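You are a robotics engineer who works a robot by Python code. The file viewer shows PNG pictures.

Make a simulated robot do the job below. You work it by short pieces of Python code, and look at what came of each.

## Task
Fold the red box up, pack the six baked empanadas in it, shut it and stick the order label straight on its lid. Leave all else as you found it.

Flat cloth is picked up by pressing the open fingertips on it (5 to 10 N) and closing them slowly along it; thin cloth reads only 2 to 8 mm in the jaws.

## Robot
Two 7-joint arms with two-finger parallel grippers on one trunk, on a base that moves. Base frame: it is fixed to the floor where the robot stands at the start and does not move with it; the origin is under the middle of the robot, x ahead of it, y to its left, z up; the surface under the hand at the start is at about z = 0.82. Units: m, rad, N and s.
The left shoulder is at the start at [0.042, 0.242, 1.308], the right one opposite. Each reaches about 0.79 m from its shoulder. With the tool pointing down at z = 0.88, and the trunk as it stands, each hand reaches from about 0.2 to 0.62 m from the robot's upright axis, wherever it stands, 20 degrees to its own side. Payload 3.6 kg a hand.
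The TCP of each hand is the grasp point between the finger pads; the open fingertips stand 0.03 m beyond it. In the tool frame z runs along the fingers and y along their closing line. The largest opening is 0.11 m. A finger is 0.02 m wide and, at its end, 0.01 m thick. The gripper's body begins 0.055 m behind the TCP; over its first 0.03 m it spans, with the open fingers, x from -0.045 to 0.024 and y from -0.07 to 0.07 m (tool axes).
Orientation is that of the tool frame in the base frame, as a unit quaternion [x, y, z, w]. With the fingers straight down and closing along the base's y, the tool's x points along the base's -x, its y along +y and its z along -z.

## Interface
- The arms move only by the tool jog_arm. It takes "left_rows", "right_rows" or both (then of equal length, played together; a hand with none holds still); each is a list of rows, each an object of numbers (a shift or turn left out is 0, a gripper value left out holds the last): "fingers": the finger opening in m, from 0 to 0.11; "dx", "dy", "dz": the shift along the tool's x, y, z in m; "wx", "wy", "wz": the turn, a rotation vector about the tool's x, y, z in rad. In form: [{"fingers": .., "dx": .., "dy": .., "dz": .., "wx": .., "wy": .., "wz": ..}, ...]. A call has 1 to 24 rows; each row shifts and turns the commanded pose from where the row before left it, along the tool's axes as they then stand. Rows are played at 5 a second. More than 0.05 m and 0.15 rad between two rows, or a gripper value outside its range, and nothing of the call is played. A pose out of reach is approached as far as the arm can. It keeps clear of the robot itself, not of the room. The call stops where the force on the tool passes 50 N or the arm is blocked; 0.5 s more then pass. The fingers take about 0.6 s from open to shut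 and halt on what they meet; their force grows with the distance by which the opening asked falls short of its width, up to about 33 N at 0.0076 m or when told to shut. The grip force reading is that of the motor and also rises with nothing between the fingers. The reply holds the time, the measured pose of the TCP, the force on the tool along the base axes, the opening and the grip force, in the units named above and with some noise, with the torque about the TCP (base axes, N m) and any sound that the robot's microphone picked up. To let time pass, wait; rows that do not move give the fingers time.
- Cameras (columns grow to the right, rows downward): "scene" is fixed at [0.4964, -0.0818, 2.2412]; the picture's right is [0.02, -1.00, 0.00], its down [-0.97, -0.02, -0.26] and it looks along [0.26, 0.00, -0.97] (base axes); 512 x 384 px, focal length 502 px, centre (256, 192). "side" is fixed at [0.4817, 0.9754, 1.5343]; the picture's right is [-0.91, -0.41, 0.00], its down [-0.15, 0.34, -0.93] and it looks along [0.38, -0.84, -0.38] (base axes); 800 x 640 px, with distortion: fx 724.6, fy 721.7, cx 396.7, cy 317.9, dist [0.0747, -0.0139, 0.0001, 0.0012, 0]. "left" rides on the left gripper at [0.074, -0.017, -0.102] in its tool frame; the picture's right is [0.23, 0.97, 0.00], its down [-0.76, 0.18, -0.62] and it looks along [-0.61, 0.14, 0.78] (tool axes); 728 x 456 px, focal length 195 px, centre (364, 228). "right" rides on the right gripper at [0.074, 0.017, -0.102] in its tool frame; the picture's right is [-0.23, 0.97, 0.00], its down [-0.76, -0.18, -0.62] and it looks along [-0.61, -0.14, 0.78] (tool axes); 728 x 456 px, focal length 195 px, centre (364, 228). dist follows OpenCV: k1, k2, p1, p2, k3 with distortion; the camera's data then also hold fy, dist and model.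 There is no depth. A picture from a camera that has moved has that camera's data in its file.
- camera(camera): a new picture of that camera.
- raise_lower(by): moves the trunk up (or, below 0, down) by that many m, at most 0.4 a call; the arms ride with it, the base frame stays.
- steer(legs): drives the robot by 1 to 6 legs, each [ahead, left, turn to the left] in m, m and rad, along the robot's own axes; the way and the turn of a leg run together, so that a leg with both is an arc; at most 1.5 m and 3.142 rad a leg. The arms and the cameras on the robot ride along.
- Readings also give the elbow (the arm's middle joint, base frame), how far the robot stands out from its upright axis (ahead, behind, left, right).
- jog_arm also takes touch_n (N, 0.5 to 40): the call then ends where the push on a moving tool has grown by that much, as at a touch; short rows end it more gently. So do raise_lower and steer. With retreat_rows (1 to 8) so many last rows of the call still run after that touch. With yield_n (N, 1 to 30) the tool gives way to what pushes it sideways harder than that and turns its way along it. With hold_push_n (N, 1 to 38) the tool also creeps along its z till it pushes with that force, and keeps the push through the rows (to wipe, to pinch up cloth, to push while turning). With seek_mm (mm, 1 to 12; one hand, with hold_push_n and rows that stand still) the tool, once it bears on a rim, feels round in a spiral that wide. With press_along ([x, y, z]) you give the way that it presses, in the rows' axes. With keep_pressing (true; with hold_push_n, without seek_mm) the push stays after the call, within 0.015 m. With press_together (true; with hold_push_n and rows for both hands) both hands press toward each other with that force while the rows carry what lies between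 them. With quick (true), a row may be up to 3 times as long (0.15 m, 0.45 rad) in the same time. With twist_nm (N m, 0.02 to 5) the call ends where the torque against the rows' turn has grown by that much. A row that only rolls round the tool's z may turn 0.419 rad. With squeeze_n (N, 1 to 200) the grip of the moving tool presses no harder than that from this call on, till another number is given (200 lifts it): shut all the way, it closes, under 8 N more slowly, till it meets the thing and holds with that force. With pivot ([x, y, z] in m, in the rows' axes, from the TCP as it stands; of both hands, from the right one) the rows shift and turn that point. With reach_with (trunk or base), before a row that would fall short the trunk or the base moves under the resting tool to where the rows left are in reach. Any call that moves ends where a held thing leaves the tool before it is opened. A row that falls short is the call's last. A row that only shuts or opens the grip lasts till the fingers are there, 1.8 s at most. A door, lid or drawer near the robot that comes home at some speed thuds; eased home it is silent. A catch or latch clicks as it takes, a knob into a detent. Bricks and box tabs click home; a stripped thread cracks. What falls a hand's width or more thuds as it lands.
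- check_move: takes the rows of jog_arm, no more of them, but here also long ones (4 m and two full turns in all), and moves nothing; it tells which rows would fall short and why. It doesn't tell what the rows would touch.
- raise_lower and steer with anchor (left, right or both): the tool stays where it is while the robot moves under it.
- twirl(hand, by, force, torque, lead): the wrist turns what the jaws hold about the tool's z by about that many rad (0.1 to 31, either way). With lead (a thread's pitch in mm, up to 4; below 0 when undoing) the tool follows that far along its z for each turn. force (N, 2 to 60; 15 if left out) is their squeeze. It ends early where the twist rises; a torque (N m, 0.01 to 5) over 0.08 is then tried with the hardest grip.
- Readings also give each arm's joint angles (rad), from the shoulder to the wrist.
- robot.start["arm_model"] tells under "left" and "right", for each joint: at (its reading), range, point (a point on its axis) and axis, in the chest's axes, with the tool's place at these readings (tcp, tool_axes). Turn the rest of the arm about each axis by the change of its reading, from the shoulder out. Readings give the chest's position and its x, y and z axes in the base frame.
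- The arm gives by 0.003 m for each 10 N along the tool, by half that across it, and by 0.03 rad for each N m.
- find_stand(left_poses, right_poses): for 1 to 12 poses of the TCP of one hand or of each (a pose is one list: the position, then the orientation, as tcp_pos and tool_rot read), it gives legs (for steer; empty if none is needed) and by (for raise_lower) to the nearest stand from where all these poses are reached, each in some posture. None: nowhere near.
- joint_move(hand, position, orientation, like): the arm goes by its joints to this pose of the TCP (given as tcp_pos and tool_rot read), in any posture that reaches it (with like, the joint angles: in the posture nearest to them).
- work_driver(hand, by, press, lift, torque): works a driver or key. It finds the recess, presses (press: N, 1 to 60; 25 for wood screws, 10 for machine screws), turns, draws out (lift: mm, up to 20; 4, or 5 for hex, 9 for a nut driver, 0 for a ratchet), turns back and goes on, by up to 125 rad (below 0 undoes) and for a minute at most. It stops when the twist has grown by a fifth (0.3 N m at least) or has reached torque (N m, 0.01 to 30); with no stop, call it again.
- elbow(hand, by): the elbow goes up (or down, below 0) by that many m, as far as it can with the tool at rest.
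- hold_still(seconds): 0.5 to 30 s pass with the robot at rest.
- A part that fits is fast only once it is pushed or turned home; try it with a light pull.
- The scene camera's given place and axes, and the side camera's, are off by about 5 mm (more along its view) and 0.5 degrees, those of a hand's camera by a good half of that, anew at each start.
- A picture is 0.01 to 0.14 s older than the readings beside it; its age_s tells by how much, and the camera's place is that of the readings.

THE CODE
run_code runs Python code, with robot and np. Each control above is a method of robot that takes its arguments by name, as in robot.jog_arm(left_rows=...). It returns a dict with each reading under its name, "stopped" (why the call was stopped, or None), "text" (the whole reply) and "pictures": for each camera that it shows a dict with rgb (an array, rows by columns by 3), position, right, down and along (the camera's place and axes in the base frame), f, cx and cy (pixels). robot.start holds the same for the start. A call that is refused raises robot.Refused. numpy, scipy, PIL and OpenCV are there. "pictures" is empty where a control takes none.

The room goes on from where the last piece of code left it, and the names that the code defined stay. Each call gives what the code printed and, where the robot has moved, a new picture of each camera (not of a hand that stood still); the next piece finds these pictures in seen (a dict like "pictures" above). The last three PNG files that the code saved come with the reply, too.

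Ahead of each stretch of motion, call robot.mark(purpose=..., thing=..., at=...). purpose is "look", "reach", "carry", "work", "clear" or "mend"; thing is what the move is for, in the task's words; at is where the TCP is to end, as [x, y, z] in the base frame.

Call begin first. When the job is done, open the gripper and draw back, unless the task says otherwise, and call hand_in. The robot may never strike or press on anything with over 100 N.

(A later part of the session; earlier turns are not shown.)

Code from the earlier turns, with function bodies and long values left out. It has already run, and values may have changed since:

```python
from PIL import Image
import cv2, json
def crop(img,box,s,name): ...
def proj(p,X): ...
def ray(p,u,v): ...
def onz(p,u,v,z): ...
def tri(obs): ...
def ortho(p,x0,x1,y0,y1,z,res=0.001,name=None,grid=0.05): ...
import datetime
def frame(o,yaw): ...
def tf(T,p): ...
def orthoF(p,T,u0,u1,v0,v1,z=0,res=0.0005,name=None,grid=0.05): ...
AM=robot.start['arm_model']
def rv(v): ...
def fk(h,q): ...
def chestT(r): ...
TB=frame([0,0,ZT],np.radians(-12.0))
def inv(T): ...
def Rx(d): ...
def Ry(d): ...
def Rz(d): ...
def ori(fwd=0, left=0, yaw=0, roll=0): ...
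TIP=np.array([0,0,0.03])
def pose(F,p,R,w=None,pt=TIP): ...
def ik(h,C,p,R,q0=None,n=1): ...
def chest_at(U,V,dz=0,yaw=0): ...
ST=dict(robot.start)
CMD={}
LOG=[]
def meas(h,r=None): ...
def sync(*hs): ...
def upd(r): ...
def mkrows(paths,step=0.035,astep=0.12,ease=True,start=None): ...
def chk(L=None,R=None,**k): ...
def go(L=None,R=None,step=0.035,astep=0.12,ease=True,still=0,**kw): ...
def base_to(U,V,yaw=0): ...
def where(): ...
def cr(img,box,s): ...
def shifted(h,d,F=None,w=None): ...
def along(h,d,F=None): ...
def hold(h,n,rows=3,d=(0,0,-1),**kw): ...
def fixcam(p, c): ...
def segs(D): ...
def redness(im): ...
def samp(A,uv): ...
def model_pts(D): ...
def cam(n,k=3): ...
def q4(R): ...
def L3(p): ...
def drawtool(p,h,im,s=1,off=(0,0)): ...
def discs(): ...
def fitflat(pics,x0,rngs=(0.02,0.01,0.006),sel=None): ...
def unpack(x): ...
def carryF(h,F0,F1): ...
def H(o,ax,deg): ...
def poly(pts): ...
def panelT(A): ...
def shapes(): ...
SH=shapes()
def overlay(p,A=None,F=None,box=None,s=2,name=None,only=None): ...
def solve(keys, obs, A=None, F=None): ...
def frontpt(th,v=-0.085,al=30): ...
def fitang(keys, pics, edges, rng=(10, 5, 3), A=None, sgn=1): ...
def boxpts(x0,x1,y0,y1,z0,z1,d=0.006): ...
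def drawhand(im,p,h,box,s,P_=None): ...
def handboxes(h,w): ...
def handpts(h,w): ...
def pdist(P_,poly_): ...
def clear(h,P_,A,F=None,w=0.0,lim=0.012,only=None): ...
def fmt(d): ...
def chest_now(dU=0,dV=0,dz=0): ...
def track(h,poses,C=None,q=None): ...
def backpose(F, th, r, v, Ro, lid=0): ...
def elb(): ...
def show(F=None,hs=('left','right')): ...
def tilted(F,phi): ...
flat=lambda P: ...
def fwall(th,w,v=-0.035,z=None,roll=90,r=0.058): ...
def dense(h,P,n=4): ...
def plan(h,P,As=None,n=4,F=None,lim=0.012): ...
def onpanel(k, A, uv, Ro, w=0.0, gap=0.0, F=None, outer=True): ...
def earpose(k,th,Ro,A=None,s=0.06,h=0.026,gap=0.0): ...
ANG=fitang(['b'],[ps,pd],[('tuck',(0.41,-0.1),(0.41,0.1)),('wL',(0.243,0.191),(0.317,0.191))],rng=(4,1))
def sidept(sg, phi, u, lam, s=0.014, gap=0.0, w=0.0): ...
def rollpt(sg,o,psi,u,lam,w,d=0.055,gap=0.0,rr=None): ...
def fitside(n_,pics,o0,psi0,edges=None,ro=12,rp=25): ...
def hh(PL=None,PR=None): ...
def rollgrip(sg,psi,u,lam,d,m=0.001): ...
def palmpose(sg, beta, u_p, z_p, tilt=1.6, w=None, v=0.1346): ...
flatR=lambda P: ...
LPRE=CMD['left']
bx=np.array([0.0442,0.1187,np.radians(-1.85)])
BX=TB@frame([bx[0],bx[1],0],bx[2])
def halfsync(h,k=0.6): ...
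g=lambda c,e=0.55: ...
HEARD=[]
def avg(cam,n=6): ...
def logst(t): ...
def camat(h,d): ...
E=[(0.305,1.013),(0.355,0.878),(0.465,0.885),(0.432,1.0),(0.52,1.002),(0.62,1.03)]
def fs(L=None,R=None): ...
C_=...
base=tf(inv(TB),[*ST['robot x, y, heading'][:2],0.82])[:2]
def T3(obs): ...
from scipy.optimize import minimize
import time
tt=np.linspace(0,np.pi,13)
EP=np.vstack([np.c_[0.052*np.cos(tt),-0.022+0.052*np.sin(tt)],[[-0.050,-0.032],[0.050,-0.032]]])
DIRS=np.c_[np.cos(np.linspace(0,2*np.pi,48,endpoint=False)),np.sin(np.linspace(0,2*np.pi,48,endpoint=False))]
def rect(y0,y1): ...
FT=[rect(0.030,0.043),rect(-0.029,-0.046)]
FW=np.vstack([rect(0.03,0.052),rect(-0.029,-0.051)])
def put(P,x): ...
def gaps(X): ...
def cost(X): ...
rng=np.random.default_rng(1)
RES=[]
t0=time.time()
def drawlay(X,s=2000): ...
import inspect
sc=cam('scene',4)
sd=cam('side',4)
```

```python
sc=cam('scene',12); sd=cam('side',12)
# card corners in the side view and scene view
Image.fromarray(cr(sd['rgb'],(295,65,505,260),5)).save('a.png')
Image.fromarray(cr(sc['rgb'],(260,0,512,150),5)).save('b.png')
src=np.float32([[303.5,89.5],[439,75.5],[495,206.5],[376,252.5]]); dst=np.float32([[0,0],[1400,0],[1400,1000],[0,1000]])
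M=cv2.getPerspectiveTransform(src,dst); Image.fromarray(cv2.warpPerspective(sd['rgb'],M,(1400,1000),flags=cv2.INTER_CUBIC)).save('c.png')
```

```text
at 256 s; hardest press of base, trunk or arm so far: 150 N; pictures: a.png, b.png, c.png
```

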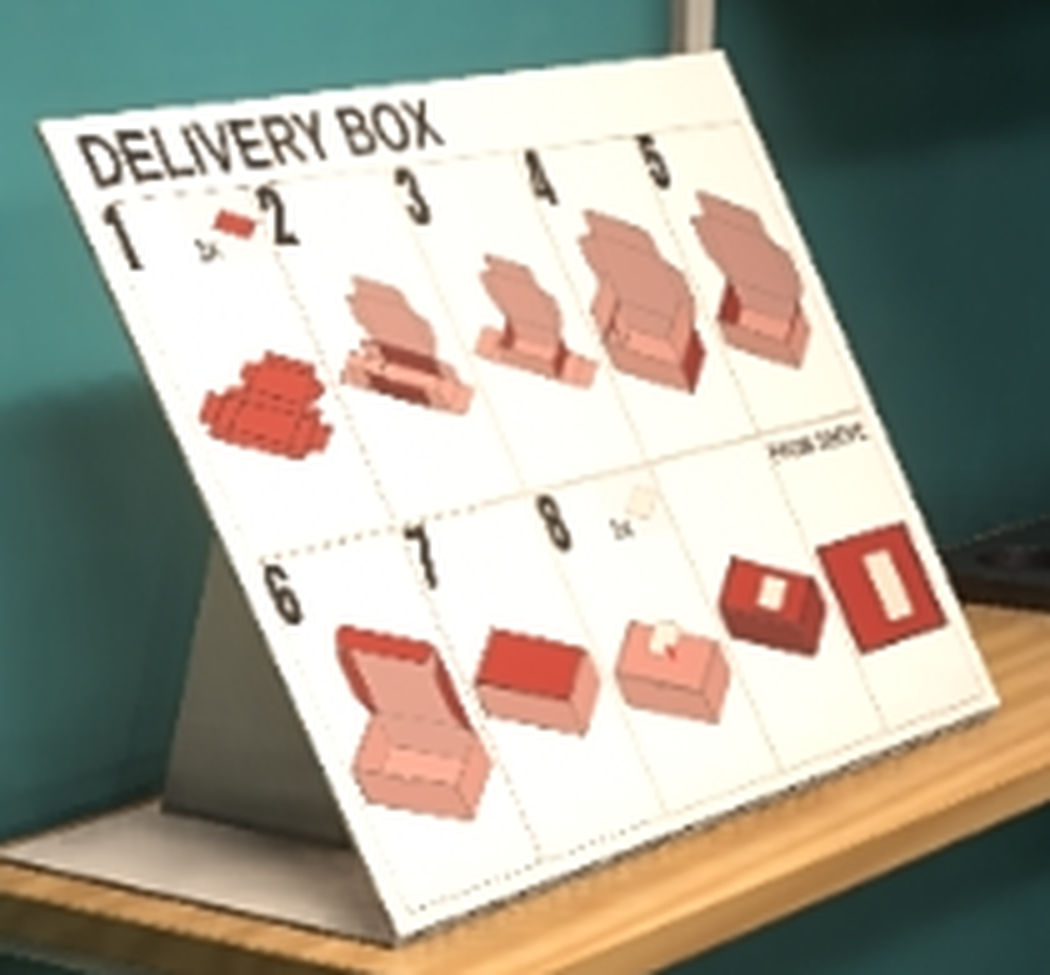

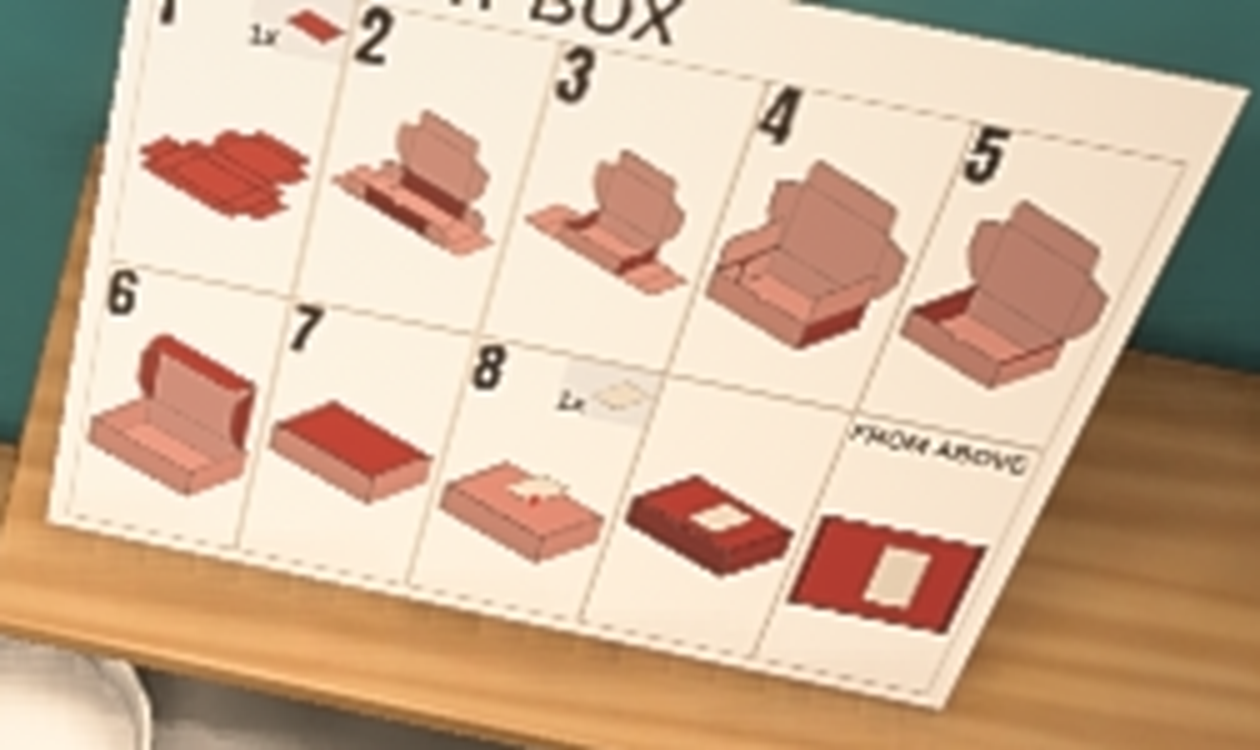

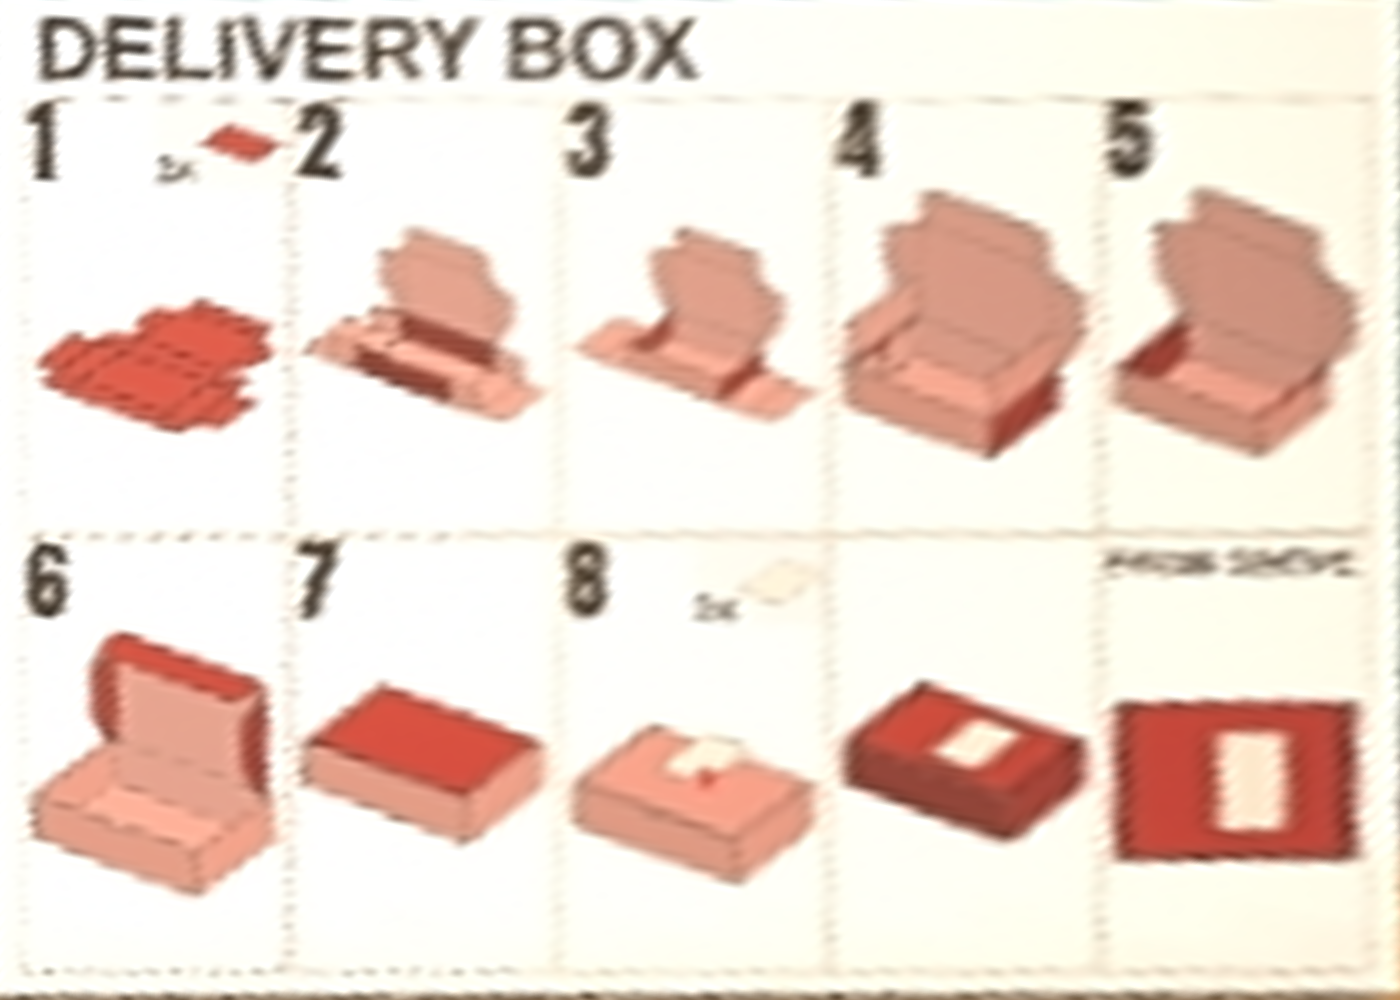

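```python
print([ (i,[l for l in t.split('\n') if 'heard' in l], [l for l in t.split('\n') if l.startswith('t:')]) for i,t in enumerate(LOG) if t and 'heard' in t], HEARD)
print(np.round(AM['left']['range'],2)); print(np.round(AM['right']['range'],2)); show(BX); print(ST['text'])
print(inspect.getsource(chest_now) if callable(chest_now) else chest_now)
print(np.round(EP,4)); print([np.round(f,4) for f in FT]); print(E)
print(tf(inv(BX),LPRE[0]+LPRE[1]@TIP), np.round(inv(BX)[:3,:3]@LPRE[1],3))
```

```text
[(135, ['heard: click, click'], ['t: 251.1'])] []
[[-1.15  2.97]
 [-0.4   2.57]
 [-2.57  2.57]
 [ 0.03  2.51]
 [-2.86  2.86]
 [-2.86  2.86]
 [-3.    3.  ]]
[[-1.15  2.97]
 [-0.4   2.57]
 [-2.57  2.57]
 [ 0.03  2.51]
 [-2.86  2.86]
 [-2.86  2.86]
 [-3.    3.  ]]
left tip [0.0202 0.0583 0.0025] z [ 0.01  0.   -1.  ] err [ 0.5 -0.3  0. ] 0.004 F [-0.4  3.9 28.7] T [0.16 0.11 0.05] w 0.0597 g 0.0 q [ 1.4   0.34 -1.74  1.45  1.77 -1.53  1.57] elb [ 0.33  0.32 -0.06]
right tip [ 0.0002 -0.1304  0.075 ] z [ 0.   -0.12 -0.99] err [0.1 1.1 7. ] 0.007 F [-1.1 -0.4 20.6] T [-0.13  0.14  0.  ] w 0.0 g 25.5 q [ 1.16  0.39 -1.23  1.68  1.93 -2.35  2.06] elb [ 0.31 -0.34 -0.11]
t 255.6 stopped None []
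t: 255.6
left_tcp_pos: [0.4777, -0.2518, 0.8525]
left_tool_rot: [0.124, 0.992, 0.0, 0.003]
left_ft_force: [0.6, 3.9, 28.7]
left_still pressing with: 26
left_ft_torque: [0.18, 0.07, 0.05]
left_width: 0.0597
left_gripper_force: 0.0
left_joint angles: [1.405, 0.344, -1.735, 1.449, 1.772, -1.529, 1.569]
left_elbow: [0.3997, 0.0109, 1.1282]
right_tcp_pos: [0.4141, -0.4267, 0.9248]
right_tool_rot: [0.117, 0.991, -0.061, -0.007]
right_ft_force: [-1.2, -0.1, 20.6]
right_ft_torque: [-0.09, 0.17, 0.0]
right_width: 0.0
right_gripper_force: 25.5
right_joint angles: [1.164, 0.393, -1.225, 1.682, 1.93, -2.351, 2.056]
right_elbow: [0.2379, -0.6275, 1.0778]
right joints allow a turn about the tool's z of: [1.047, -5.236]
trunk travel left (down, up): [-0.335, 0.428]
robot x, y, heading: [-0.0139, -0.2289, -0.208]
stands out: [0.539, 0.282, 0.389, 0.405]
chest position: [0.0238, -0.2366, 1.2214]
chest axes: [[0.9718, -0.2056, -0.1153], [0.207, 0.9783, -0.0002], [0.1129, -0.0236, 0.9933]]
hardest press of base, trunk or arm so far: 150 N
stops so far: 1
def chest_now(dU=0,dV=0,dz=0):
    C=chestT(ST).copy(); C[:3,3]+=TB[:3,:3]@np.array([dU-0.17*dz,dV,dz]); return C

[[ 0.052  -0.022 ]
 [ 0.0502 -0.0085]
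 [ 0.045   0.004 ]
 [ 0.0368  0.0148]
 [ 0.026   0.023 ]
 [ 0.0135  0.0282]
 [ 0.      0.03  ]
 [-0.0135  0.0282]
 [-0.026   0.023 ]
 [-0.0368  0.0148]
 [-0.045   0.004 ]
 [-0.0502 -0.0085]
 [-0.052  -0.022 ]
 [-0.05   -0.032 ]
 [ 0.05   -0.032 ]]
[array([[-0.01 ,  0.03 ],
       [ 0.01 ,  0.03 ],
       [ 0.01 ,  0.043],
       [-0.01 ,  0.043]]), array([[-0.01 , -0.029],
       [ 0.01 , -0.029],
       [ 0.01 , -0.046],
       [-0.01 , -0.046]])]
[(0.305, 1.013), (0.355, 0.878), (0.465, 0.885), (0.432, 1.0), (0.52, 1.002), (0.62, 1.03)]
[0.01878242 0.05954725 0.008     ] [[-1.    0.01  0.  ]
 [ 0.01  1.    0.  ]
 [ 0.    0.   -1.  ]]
at 256 s; hardest press of base, trunk or arm so far: 150 N; pictures: none, as the robot has not moved
```

```python
def baseT(r=None):
    x,y,th=(r or ST)['robot x, y, heading']; return frame([x,y,0],th)
def chest_for(U,V,yaw,zc=None):
    zc=ST['chest position'][2] if zc is None else zc
    ah=0.023+(1.31-zc)*0.235; pit=3.5+(1.31-zc)*37
    B=TB@frame([U,V,-0.82],np.radians(yaw)); C=np.eye(4); C[:3,:3]=Ry(pit); C[:3,3]=[ah,0,zc]; return B@C
print(np.round(inv(baseT())@chestT(ST),3)); print(np.round(tf(inv(TB),baseT()[:3,3]),3))
NB=TB@frame([0.14,0.62,0],0)
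picks={'E1':pose(TB,[0.305,1.013,0.008],ori(0,0,0,-90)),'E3':pose(TB,[0.465,0.885,0.008],ori(0,0,0,-87)),'E2':pose(TB,[0.355,0.878,0.008],ori(0,0,0,-14)),
 'E4':pose(TB,[0.432,1.0,0.008],ori(0,0,0,-90)),'E5':pose(TB,[0.52,1.002,0.008],ori(0,0,0,-90)),'E5l':pose(TB,[0.52,1.002,0.008],ori(8,0,0,-90)),'E6':pose(TB,[0.62,1.03,0.008],ori(28,-10,10,0))}
places={'fL':pose(NB,[-0.046,0.06,0.006],ori(0,0,0,-90)),'fR':pose(NB,[-0.046,-0.06,0.006],ori(0,0,0,-90)),'bL':pose(NB,[0.034,0.087,0.006],ori()),'bR':pose(NB,[0.034,-0.087,0.006],ori()),'m':pose(NB,[0.02,-0.03,0.016],ori(25))}
q0=ST['left_joint angles']
for (U,V,yaw,zc) in [(-0.265,0.85,-55,1.22),(-0.265,0.85,-70,1.22),(-0.265,0.85,-55,1.16),(-0.265,0.88,-45,1.22)]:
    C=chest_for(U,V,yaw,zc); print('stand',U,V,yaw,zc,'shoulder',np.round(tf(inv(TB),tf(C,[0,0.242,0])),3))
    for k,P_ in {**picks,**places}.items():
        e,q,el=ik('left',C,P_[0],P_[1],q0,1); print('  ',k,'%.4f'%e,np.round(q,2),np.round(tf(inv(C),el),2))
```

```text
[[ 9.930e-01  0.000e+00  1.150e-01  3.800e-02]
 [-1.000e-03  1.000e+00  0.000e+00  0.000e+00]
 [-1.150e-01 -0.000e+00  9.930e-01  1.221e+00]
 [ 0.000e+00  0.000e+00  0.000e+00  1.000e+00]]
[-0.42   0.096 -0.82 ]
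stand -0.265 0.85 -55 1.22 shoulder [-0.041  0.953  0.4  ]
   E1 0.0000 [ 1.28  1.94 -1.91  1.96  1.67 -0.98 -0.3 ] [-0.07  0.54  0.02]
   E3 0.0000 [ 1.28  1.38 -1.67  1.21  2.03 -1.27 -0.39] [ 0.1   0.54 -0.03]
   E2 0.0000 [ 1.35  1.57 -1.8   1.77  1.77 -1.2   1.28] [ 0.05  0.55 -0.01]
   E4 0.0001 [ 1.32  1.66 -1.84  1.4   2.04 -1.12 -0.63] [ 0.02  0.55 -0.01]
   E5 0.0000 [ 1.23  1.36 -1.75  0.75  2.35 -1.28 -0.96] [ 0.11  0.54 -0.04]
   E5l 0.0000 [ 1.29  1.49 -1.82  1.03  2.12 -1.03 -0.85] [ 0.07  0.55 -0.02]
   E6 0.0000 [ 1.12  1.34 -1.83  0.63  2.43 -0.57  0.4 ] [ 0.11  0.54 -0.05]
   fL 0.0001 [ 1.37  0.86 -1.83  2.17  1.54 -1.53  1.24] [ 0.24  0.46 -0.05]
   fR 0.0000 [ 1.39  0.55 -1.74  1.74  1.71 -1.55  1.1 ] [ 0.29  0.38 -0.05]
   bL 0.0000 [ 1.42  1.07 -1.86  2.09  1.57 -1.41  2.48] [ 0.19  0.5  -0.03]
   bR 0.0000 [ 1.46  0.56 -1.78  1.47  1.82 -1.46  2.34] [ 0.3   0.38 -0.04]
   m 0.0001 [ 1.15  0.59 -1.51  1.87  1.49 -2.18  3.  ] [ 0.27  0.39 -0.11]
stand -0.265 0.85 -70 1.22 shoulder [-0.022  0.891  0.4  ]
   E1 0.0000 [ 1.02  2.18 -2.07  1.93  1.79 -0.54 -0.61] [-0.12  0.51  0.07]
   E3 0.0000 [ 1.36  1.75 -1.95  1.32  2.14 -1.07 -0.55] [-0.01  0.55 -0.  ]
   E2 0.0000 [ 1.32  1.95 -1.94  1.85  1.77 -0.98  1.14] [-0.07  0.54  0.01]
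   E4 0.0000 [ 1.42  2.01 -2.1   1.4   2.14 -0.98 -0.84] [-0.09  0.54  0.  ]
   E5 0.0001 [ 1.63  1.68 -2.47  0.78  2.68 -1.12 -1.21] [ 0.01  0.55 -0.02]
   E5l 0.0000 [ 1.58  1.84 -2.25  1.04  2.26 -0.93 -1.04] [-0.04  0.55 -0.02]
   E6 0.0000 [ 2.57  1.98 -2.57  0.6   1.83 -0.83  0.4 ] [-0.02  0.53 -0.11]
   fL 0.0001 [ 1.32  1.22 -1.9   2.37  1.38 -1.44  1.35] [ 0.15  0.53 -0.04]
   fR 0.0000 [ 1.38  0.93 -1.78  2.    1.62 -1.48  1.24] [ 0.22  0.47 -0.05]
   bL 0.0000 [ 1.36  1.47 -1.92  2.28  1.43 -1.29  2.52] [ 0.07  0.55 -0.02]
   bR 0.0000 [ 1.45  0.98 -1.81  1.77  1.73 -1.39  2.47] [ 0.22  0.48 -0.03]
   m 0.0005 [ 0.28  0.52 -0.46  2.11  1.41 -2.86  3.  ] [ 0.12  0.39 -0.26]
stand -0.265 0.85 -55 1.16 shoulder [-0.033  0.941  0.34 ]
   E1 0.0000 [ 1.44  2.12 -1.82  2.07  1.81 -1.26 -0.3 ] [-0.12  0.52  0.01]
   E3 0.0000 [ 1.45  1.51 -1.64  1.37  2.04 -1.46 -0.28] [ 0.07  0.55 -0.01]
   E2 0.0000 [ 1.52  1.7  -1.74  1.9   1.87 -1.42  1.35] [ 0.01  0.55 -0.  ]
   E4 0.0000 [ 1.48  1.81 -1.75  1.53  2.04 -1.36 -0.52] [-0.03  0.55 -0.  ]
   E5 0.0000 [ 1.45  1.53 -1.72  0.97  2.23 -1.44 -0.8 ] [ 0.06  0.55 -0.01]
   E5l 0.0000 [ 1.5   1.64 -1.77  1.19  2.02 -1.25 -0.72] [ 0.03  0.55 -0.01]
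   E6 0.0000 [ 1.45  1.54 -1.89  0.9   2.07 -0.69  0.67] [ 0.05  0.55 -0.01]
   fL 0.0000 [ 1.54  0.92 -1.8   2.32  1.72 -1.65  1.34] [ 0.23  0.47 -0.01]
   fR 0.0000 [ 1.55  0.6  -1.71  1.89  1.85 -1.67  1.21] [ 0.29  0.39 -0.01]
   bL 0.0000 [ 1.6   1.15 -1.85  2.24  1.74 -1.55  2.55] [ 0.17  0.52 -0.  ]
   bR 0.0000 [ 1.62  0.63 -1.77  1.64  1.92 -1.56  2.46] [0.29 0.4  0.01]
   m 0.0018 [ 2.18  0.2  -2.57  2.02  1.71 -1.14  3.  ] [0.29 0.29 0.16]
stand -0.265 0.88 -45 1.22 shoulder [-0.063  1.02   0.4  ]
   E1 0.0000 [ 1.3   1.62 -1.78  1.92  1.69 -1.18 -0.1 ] [ 0.03  0.55 -0.01]
   E3 0.0000 [ 1.31  1.   -1.53  1.    1.97 -1.45 -0.32] [ 0.21  0.49 -0.05]
   E2 0.0000 [ 1.38  1.21 -1.72  1.62  1.81 -1.34  1.37] [ 0.15  0.52 -0.03]
   E4 0.0000 [ 1.29  1.35 -1.64  1.32  1.96 -1.3  -0.46] [ 0.11  0.54 -0.03]
   E5 0.0001 [ 1.27  1.   -1.51  0.54  2.13 -1.46 -0.85] [ 0.21  0.49 -0.06]
   E5l 0.0000 [ 1.27  1.17 -1.58  0.9   1.95 -1.22 -0.7 ] [ 0.16  0.52 -0.04]
   E6 0.0000 [ 1.2   1.02 -1.57  0.47  2.   -0.74  0.61] [ 0.19  0.49 -0.07]
   fL 0.0000 [ 1.38  0.56 -1.78  1.91  1.66 -1.57  1.11] [ 0.29  0.38 -0.06]
   fR 0.0000 [ 1.38  0.21 -1.69  1.39  1.77 -1.6   0.91] [ 0.32  0.28 -0.06]
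   bL 0.0000 [ 1.45  0.72 -1.83  1.84  1.69 -1.46  2.4 ] [ 0.27  0.43 -0.04]
   bR 0.0000 [ 1.43  0.16 -1.73  1.03  1.89 -1.51  2.14] [ 0.33  0.26 -0.05]
   m 0.0000 [ 1.51  0.22 -1.94  1.55  1.57 -1.73  2.81] [ 0.33  0.28 -0.03]
at 256 s; hardest press of base, trunk or arm so far: 150 N; pictures: none, as the robot has not moved
```

```python
RB=baseT()@frame([0,0,0.82],0)
CMD['left']=(meas('left')[0]+np.array([0,0,-0.0115]),LPRE[1])
PL=[pose(BX,[0.021,0.062,0.06],ori(),0.06),pose(BX,[0.025,0.085,0.098],ori(),0.036),pose(BX,[0.03,0.128,0.098],ori()),pose(BX,[0.03,0.1335,0.07],ori()),pose(BX,[0.03,0.1335,0.032],ori())]
PR=[pose(BX,[0.0,-0.135,0.10],ori(0,-6)),pose(BX,[-0.02,-0.17,0.135],ori(0,-4,0,12),0.04),pose(RB,[0.40,-0.23,0.175],ori(0,0,0,35)),pose(RB,[0.375,-0.28,0.19],ori(0,0,0,52)),pose(RB,[0.36,-0.30,0.20],ori(0,0,0,60))]
plan('left',PL); plan('right',PR); print([round(hh(a,b),3) for a,b in zip(PL,PR)]); chk(PL,PR)
```

```text
0 tip [0.021 0.062 0.06 ] e 0.0001 [ 1.52  0.38 -1.72  1.53  1.9  -1.62  1.63] elb [ 0.32  0.33 -0.02] {'fin:table': 8, 'fin:base': 5}
1 tip [0.025 0.085 0.098] e 0.0000 [ 1.59  0.45 -1.7   1.59  1.99 -1.68  1.63] elb [0.31 0.35 0.  ] {}
2 tip [0.03  0.128 0.098] e 0.0000 [ 1.59  0.56 -1.69  1.62  1.99 -1.69  1.55] elb [0.3  0.38 0.  ] {}
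3 tip [0.03  0.134 0.07 ] e 0.0001 [ 1.53  0.56 -1.69  1.59  1.92 -1.64  1.51] elb [ 0.3   0.38 -0.02] {'fin:oL': 10}
4 tip [0.03  0.134 0.032] e 0.0000 [ 1.45  0.54 -1.7   1.54  1.83 -1.57  1.46] elb [ 0.3   0.38 -0.04] {'fin:oL': 11}
0 tip [ 0.    -0.135  0.1  ] e 0.0001 [ 1.22  0.42 -1.22  1.72  2.01 -2.37  2.09] elb [ 0.3  -0.34 -0.09] {'fin:efR': 11, 'fin:ebR': 10, 'fin:oR': 0, 'fin:rR': 0, 'fin:iR': 0}
1 tip [-0.02  -0.17   0.135] e 0.0000 [ 1.25  0.57 -1.17  1.89  2.16 -2.41  1.95] elb [ 0.29 -0.39 -0.08] {}
2 tip [-0.055 -0.254  0.175] e 0.0000 [ 1.16  0.87 -0.95  2.13  2.34 -2.47  1.47] elb [ 0.23 -0.46 -0.07] {}
3 tip [-0.079 -0.304  0.19 ] e 0.0000 [ 1.05  1.03 -0.78  2.22  2.44 -2.51  1.13] elb [ 0.18 -0.5  -0.07] {}
4 tip [-0.093 -0.325  0.2  ] e 0.0000 [ 1.    1.11 -0.69  2.26  2.5  -2.52  0.96] elb [ 0.16 -0.51 -0.06] {}
[np.float64(0.075), np.float64(0.133), np.float64(0.279), np.float64(0.354), np.float64(0.382)]
check: every row is in reach
at 256 s; hardest press of base, trunk or arm so far: 150 N; pictures: scene, side
```

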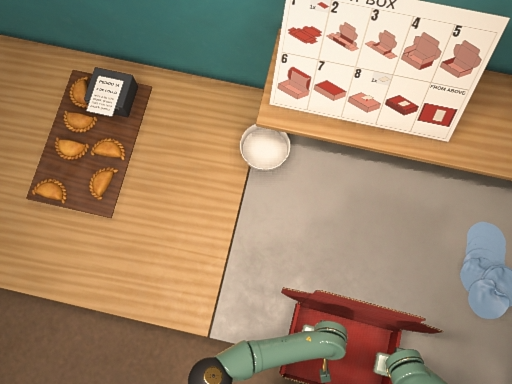

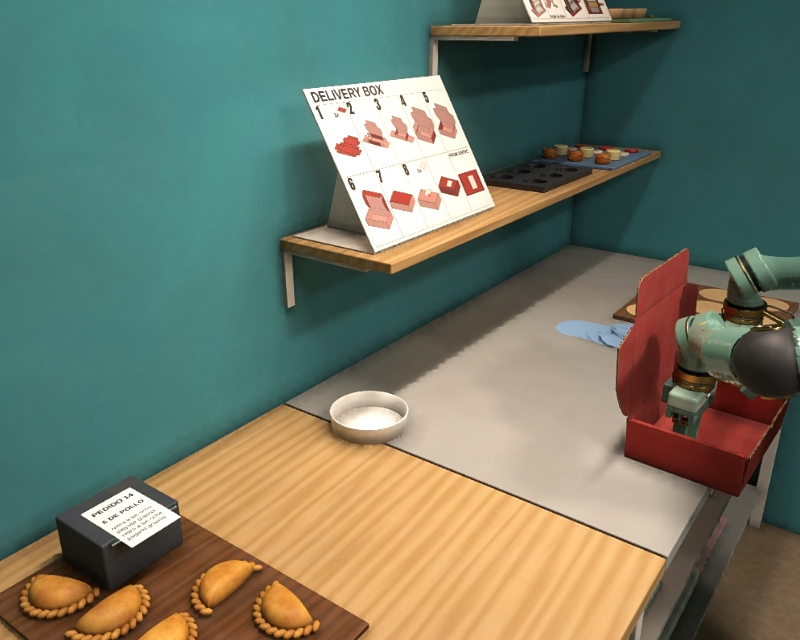

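```python
def mark(p,t,P_): robot.mark(purpose=p,thing=t,at=[float(x) for x in P_[0]])
mark('reach','red box',PL[-1])
r=go(PL,PR,step=[0.035,0.035,0.035,0.025,0.022]); show(BX)
pl=cam('left',3); pr=cam('right',3)
overlay(pl,s=2,name='a.png',only=['oL','rL','iL','f','b','lid']); overlay(pr,s=2,name='b.png',only=['oR','rR','iR','f','b','lid','wR','wL','tuck'])
```

```text
left tip [0.0283 0.1336 0.0329] z [-0. -0. -1.] err [-1.6  0.1  0.9] 0.005 F [-0.5 -0.2  0. ] T [-0.   -0.02  0.  ] w 0.036 g 0.1 q [ 1.46  0.55 -1.7   1.57  1.84 -1.58  1.48] elb [ 0.3   0.38 -0.03]
right tip [-0.0919 -0.3244  0.2006] z [ 0.  0. -1.] err [0.9 0.4 0.6] 0.001 F [-1.  -0.9  0.2] T [0.01 0.   0.02] w 0.04 g 0.0 q [ 1.09  1.17 -0.8   2.28  2.44 -2.39  0.88] elb [ 0.16 -0.52 -0.05]
t 259.3 stopped None []
at 259 s; hardest press of base, trunk or arm so far: 150 N; pictures: scene, right, left, side, a.png, b.png
```

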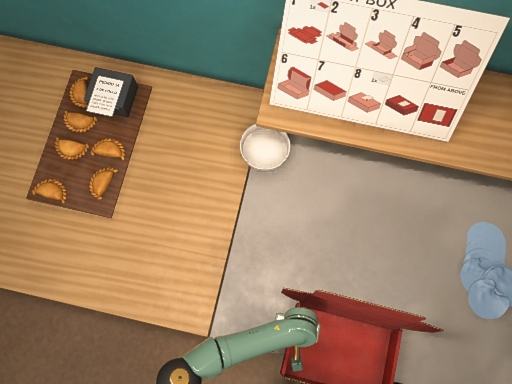

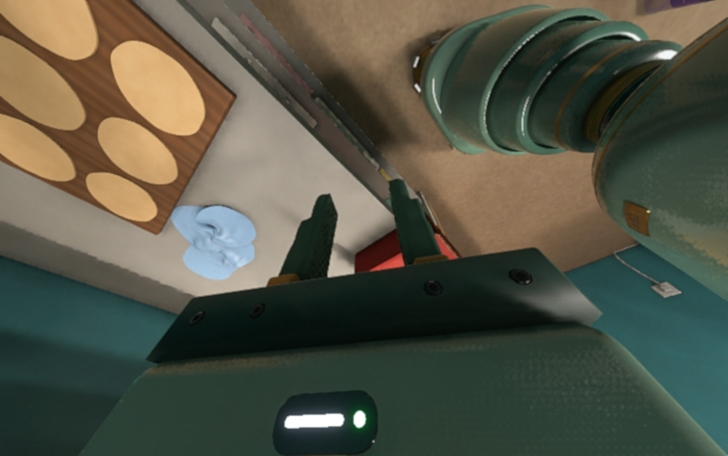

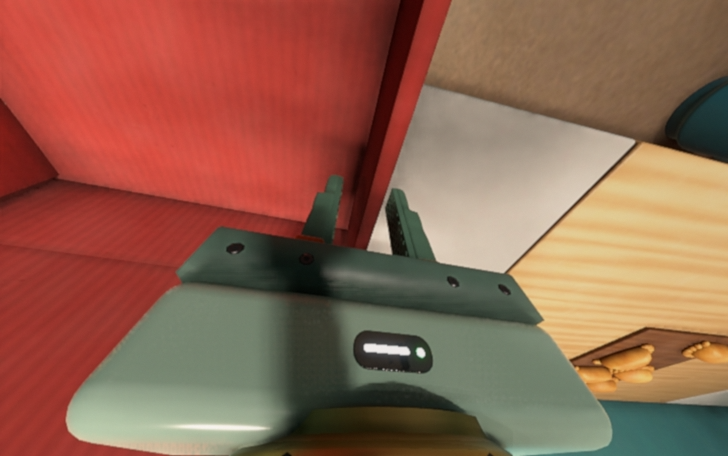

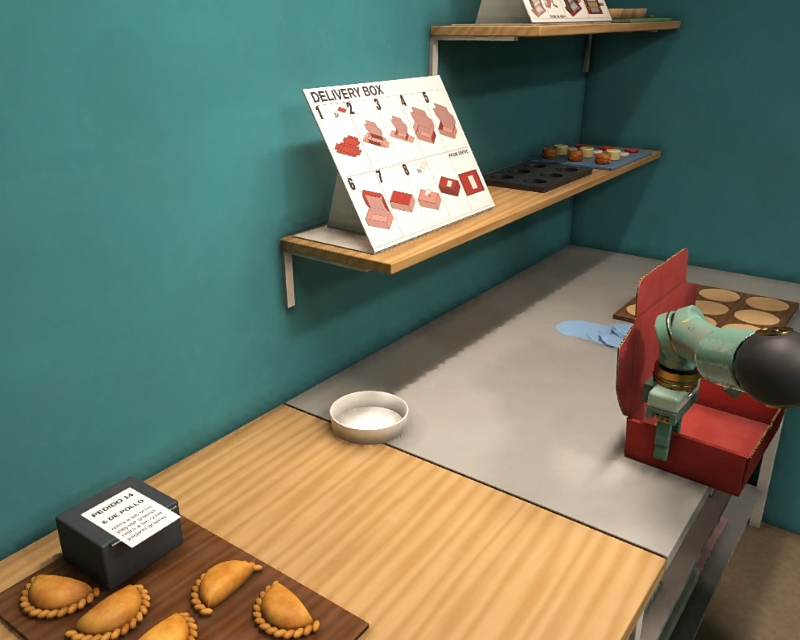

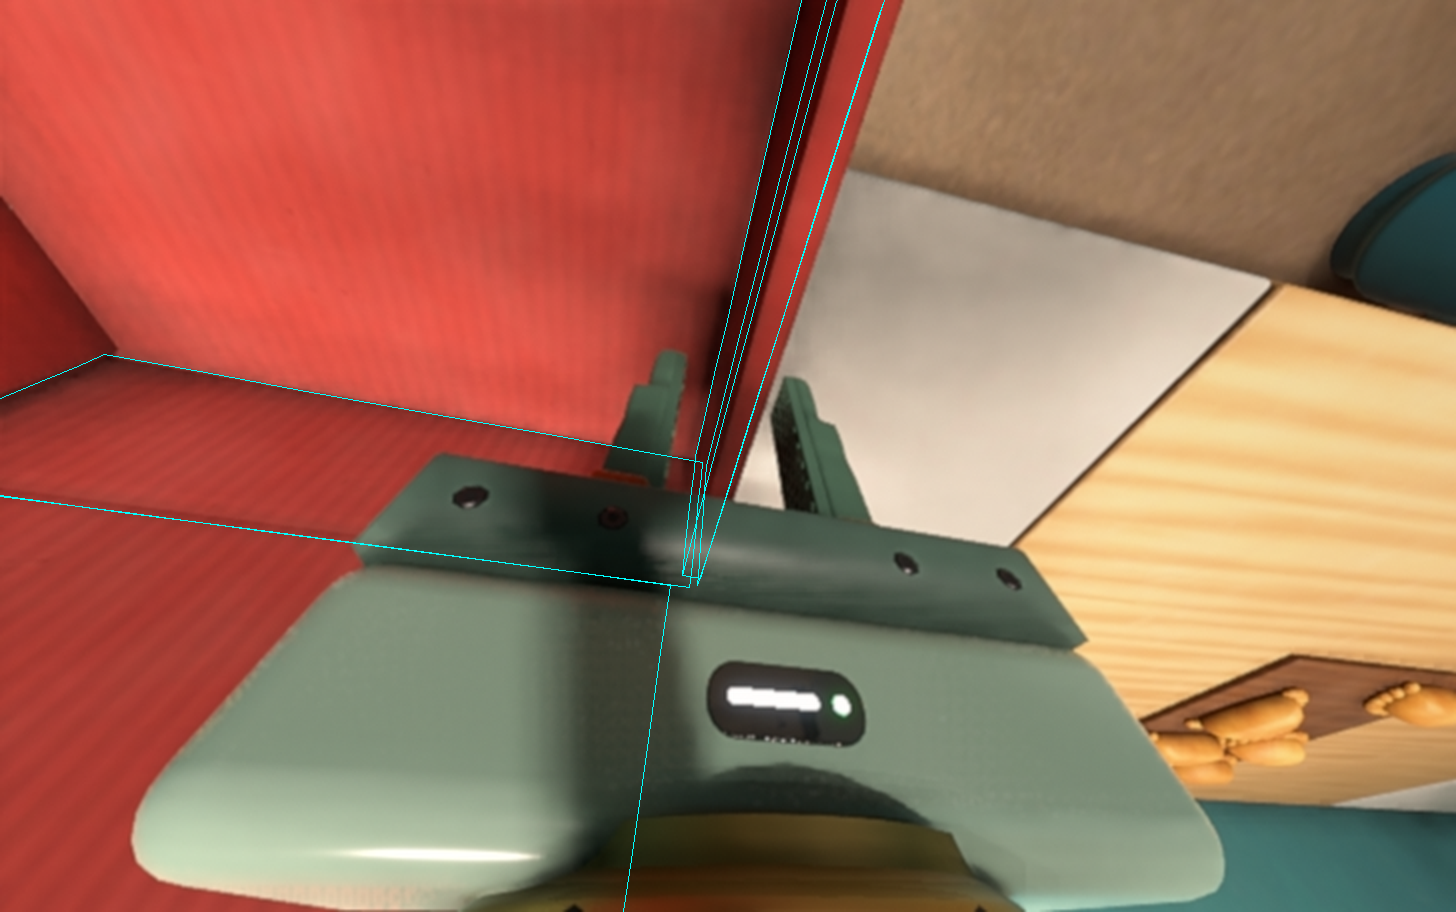

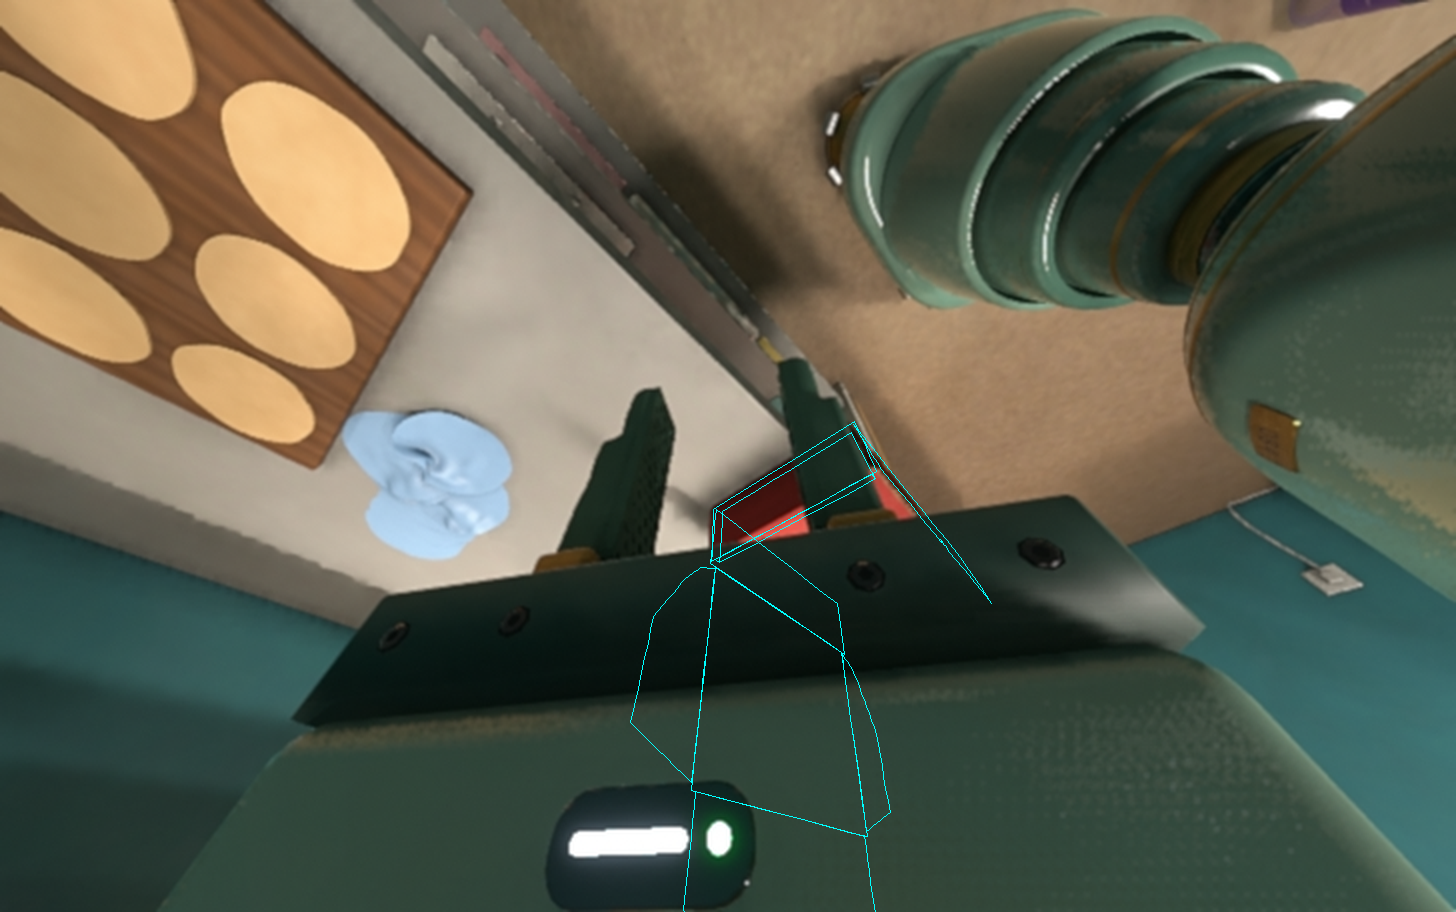

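```python
def grip(h,w=0.0,n=None,rows=1):
    kw={'squeeze_n':n} if n else {}
    return upd(robot.jog_arm(**{h+'_rows':[{'fingers':float(w)}]+[{'dx':0.0}]*(rows-1)},**kw))
r=grip('left',0.0,22); show(BX,['left'])
GB=inv(BX)@np.block([[CMD['left'][1],CMD['left'][0][:,None]],[np.zeros((1,3)),np.ones((1,1))]])
P_=shifted('left',[0,0,0.04]); mark('carry','red box',P_)
r=go([P_],step=0.015,still=2); show(BX,['left'])
```

```text
left tip [0.0285 0.1339 0.0328] z [-0.01 -0.   -1.  ] err [-1.2  0.4  0.8] 0.008 F [-0.3 -0.1  0.6] T [-0.07 -0.09  0.02] w 0.009 g 20.3 q [ 1.46  0.55 -1.7   1.56  1.84 -1.57  1.48] elb [ 0.3   0.38 -0.04]
t 260.9 stopped None []
left tip [0.0293 0.1331 0.0724] z [-0. -0. -1.] err [-0.6 -0.4  0.4] 0.004 F [ 0.2  0.1 -1.3] T [ 0.17 -0.04  0.  ] w 0.009 g 20.5 q [ 1.54  0.57 -1.69  1.62  1.93 -1.65  1.53] elb [ 0.3   0.39 -0.01]
t 262.3 stopped None []
at 262 s; hardest press of base, trunk or arm so far: 150 N; pictures: scene, left, side
```

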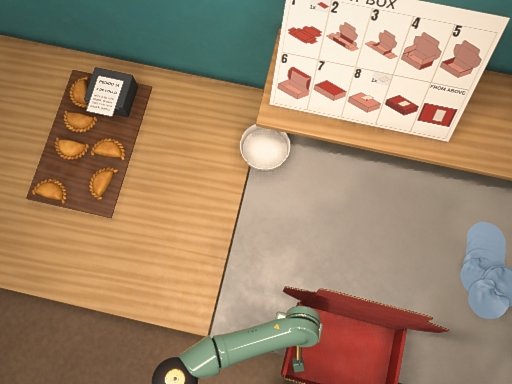

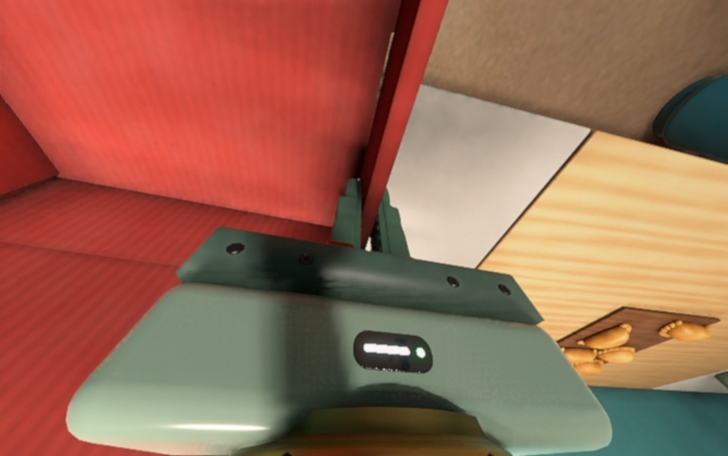

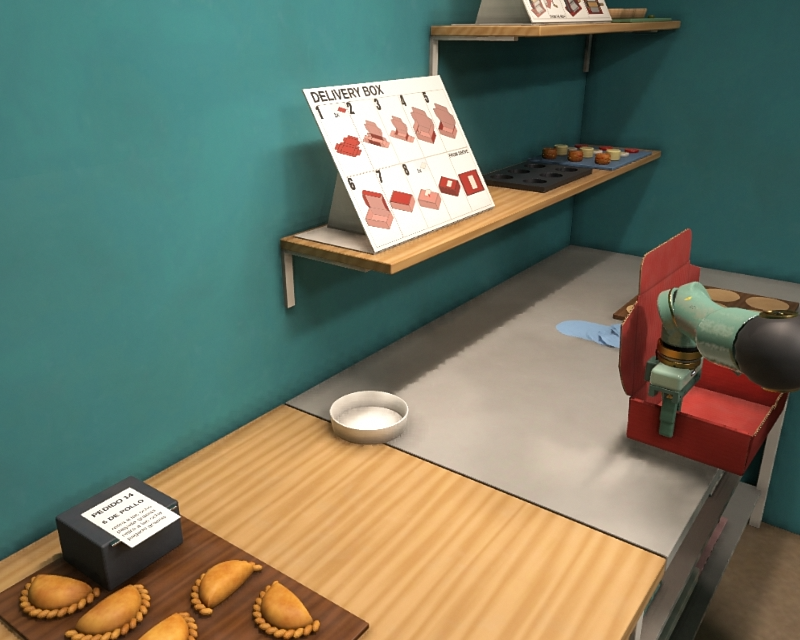

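```python
pl2=cam('left',8); sd=cam('side',8)
a=cr(g(pl2['rgb'],0.7) if False else pl2['rgb'],(320,0,460,260),4); b=cr(pl['rgb'],(320,0,460,260),4)
Image.fromarray(np.hstack([b,a])).save('a.png'); Image.fromarray(cr(sd['rgb'],(610,350,800,490),6)).save('b.png')
BXL=BX@frame([0,0,0.0395],0)
orthoF(pl2,BXL,-0.1,0.1,0.08,0.16,z=0.0028,res=0.0002,name='c.png',grid=0.02)
```

```text
at 262 s; hardest press of base, trunk or arm so far: 150 N; pictures: a.png, b.png, c.png
```

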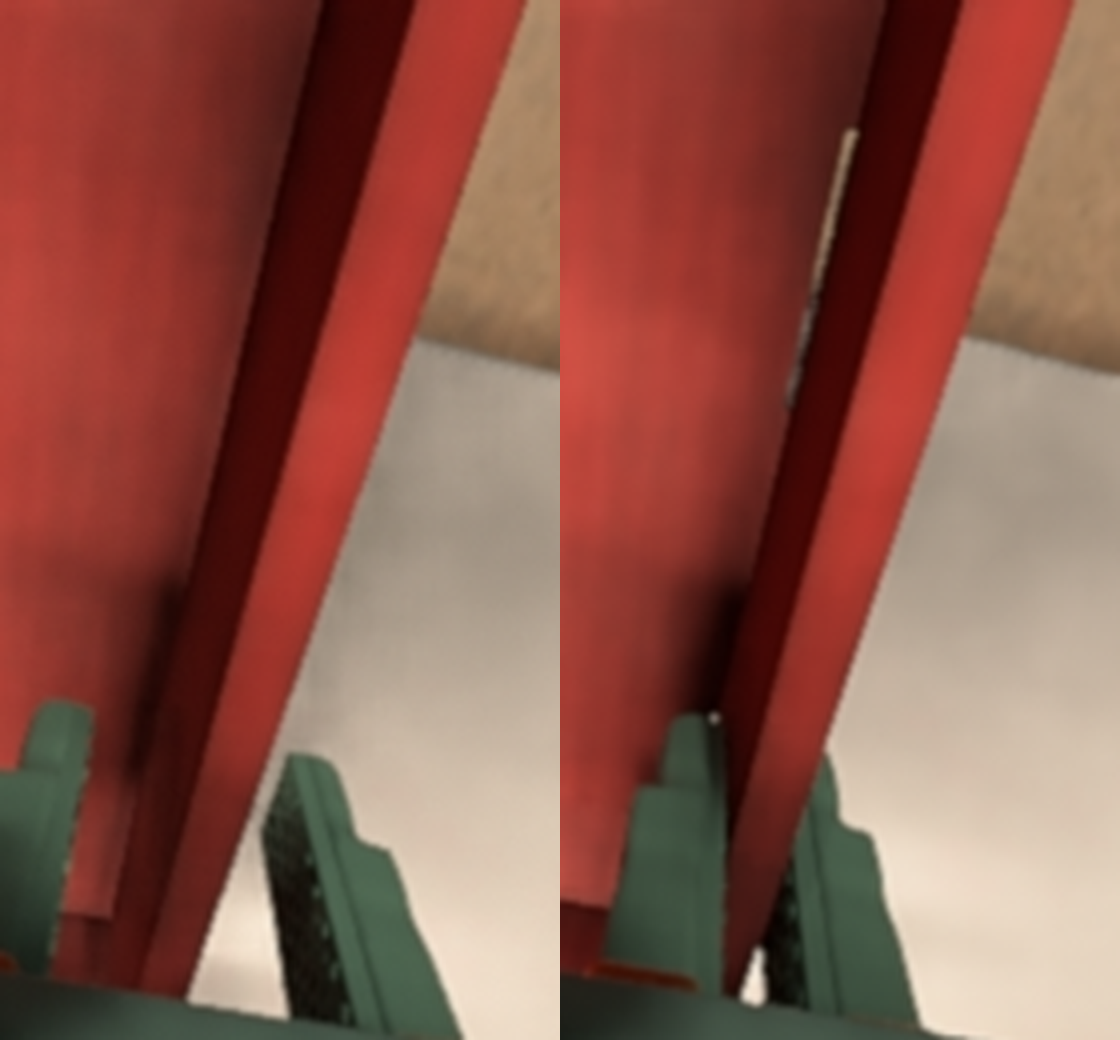

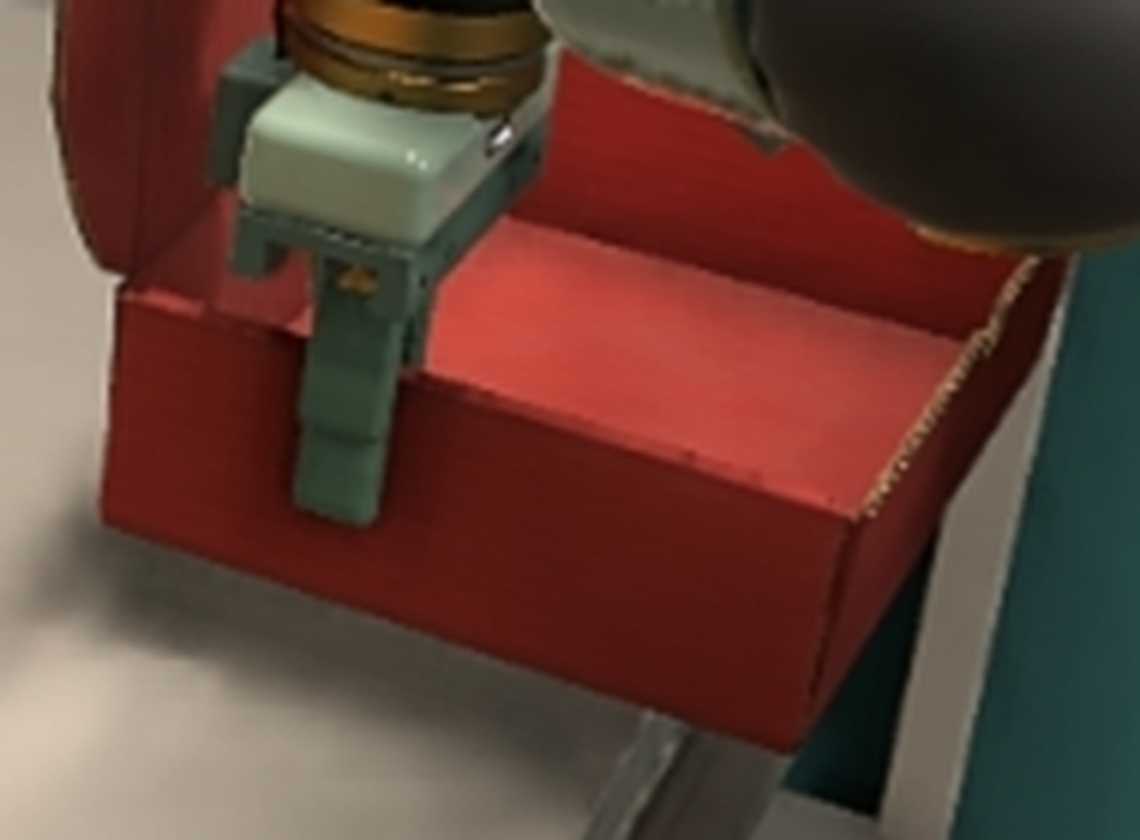

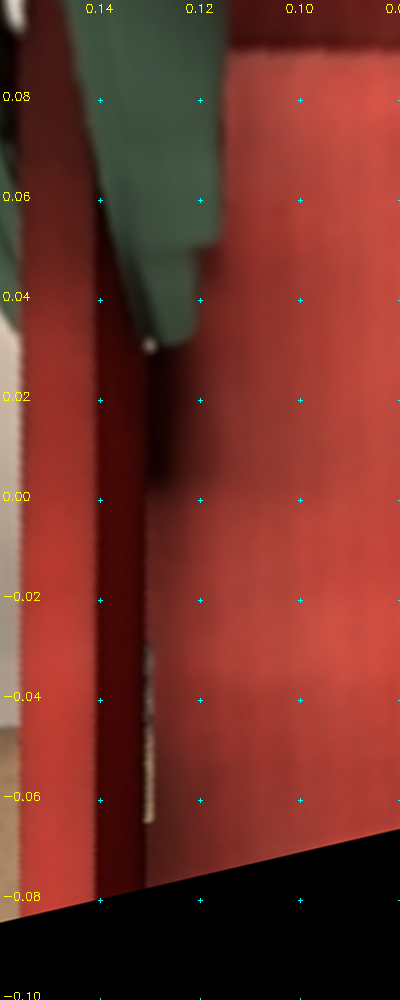

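```python
a=orthoF(pr,TB,-1.3,0.3,-0.6,1.8,z=-0.82,res=0.003,grid=0.2); b=orthoF(pl2,TB,-1.3,0.3,-0.6,1.8,z=-0.82,res=0.003,grid=0.2)
Image.fromarray(np.vstack([a,b])).save('a.png'); print(base_to(-0.275,0.85,-55))
```

```text
[-0.22786490926066216, 0.7643588763184133, -0.9613705988362009]
at 262 s; hardest press of base, trunk or arm so far: 150 N; pictures: a.png
```

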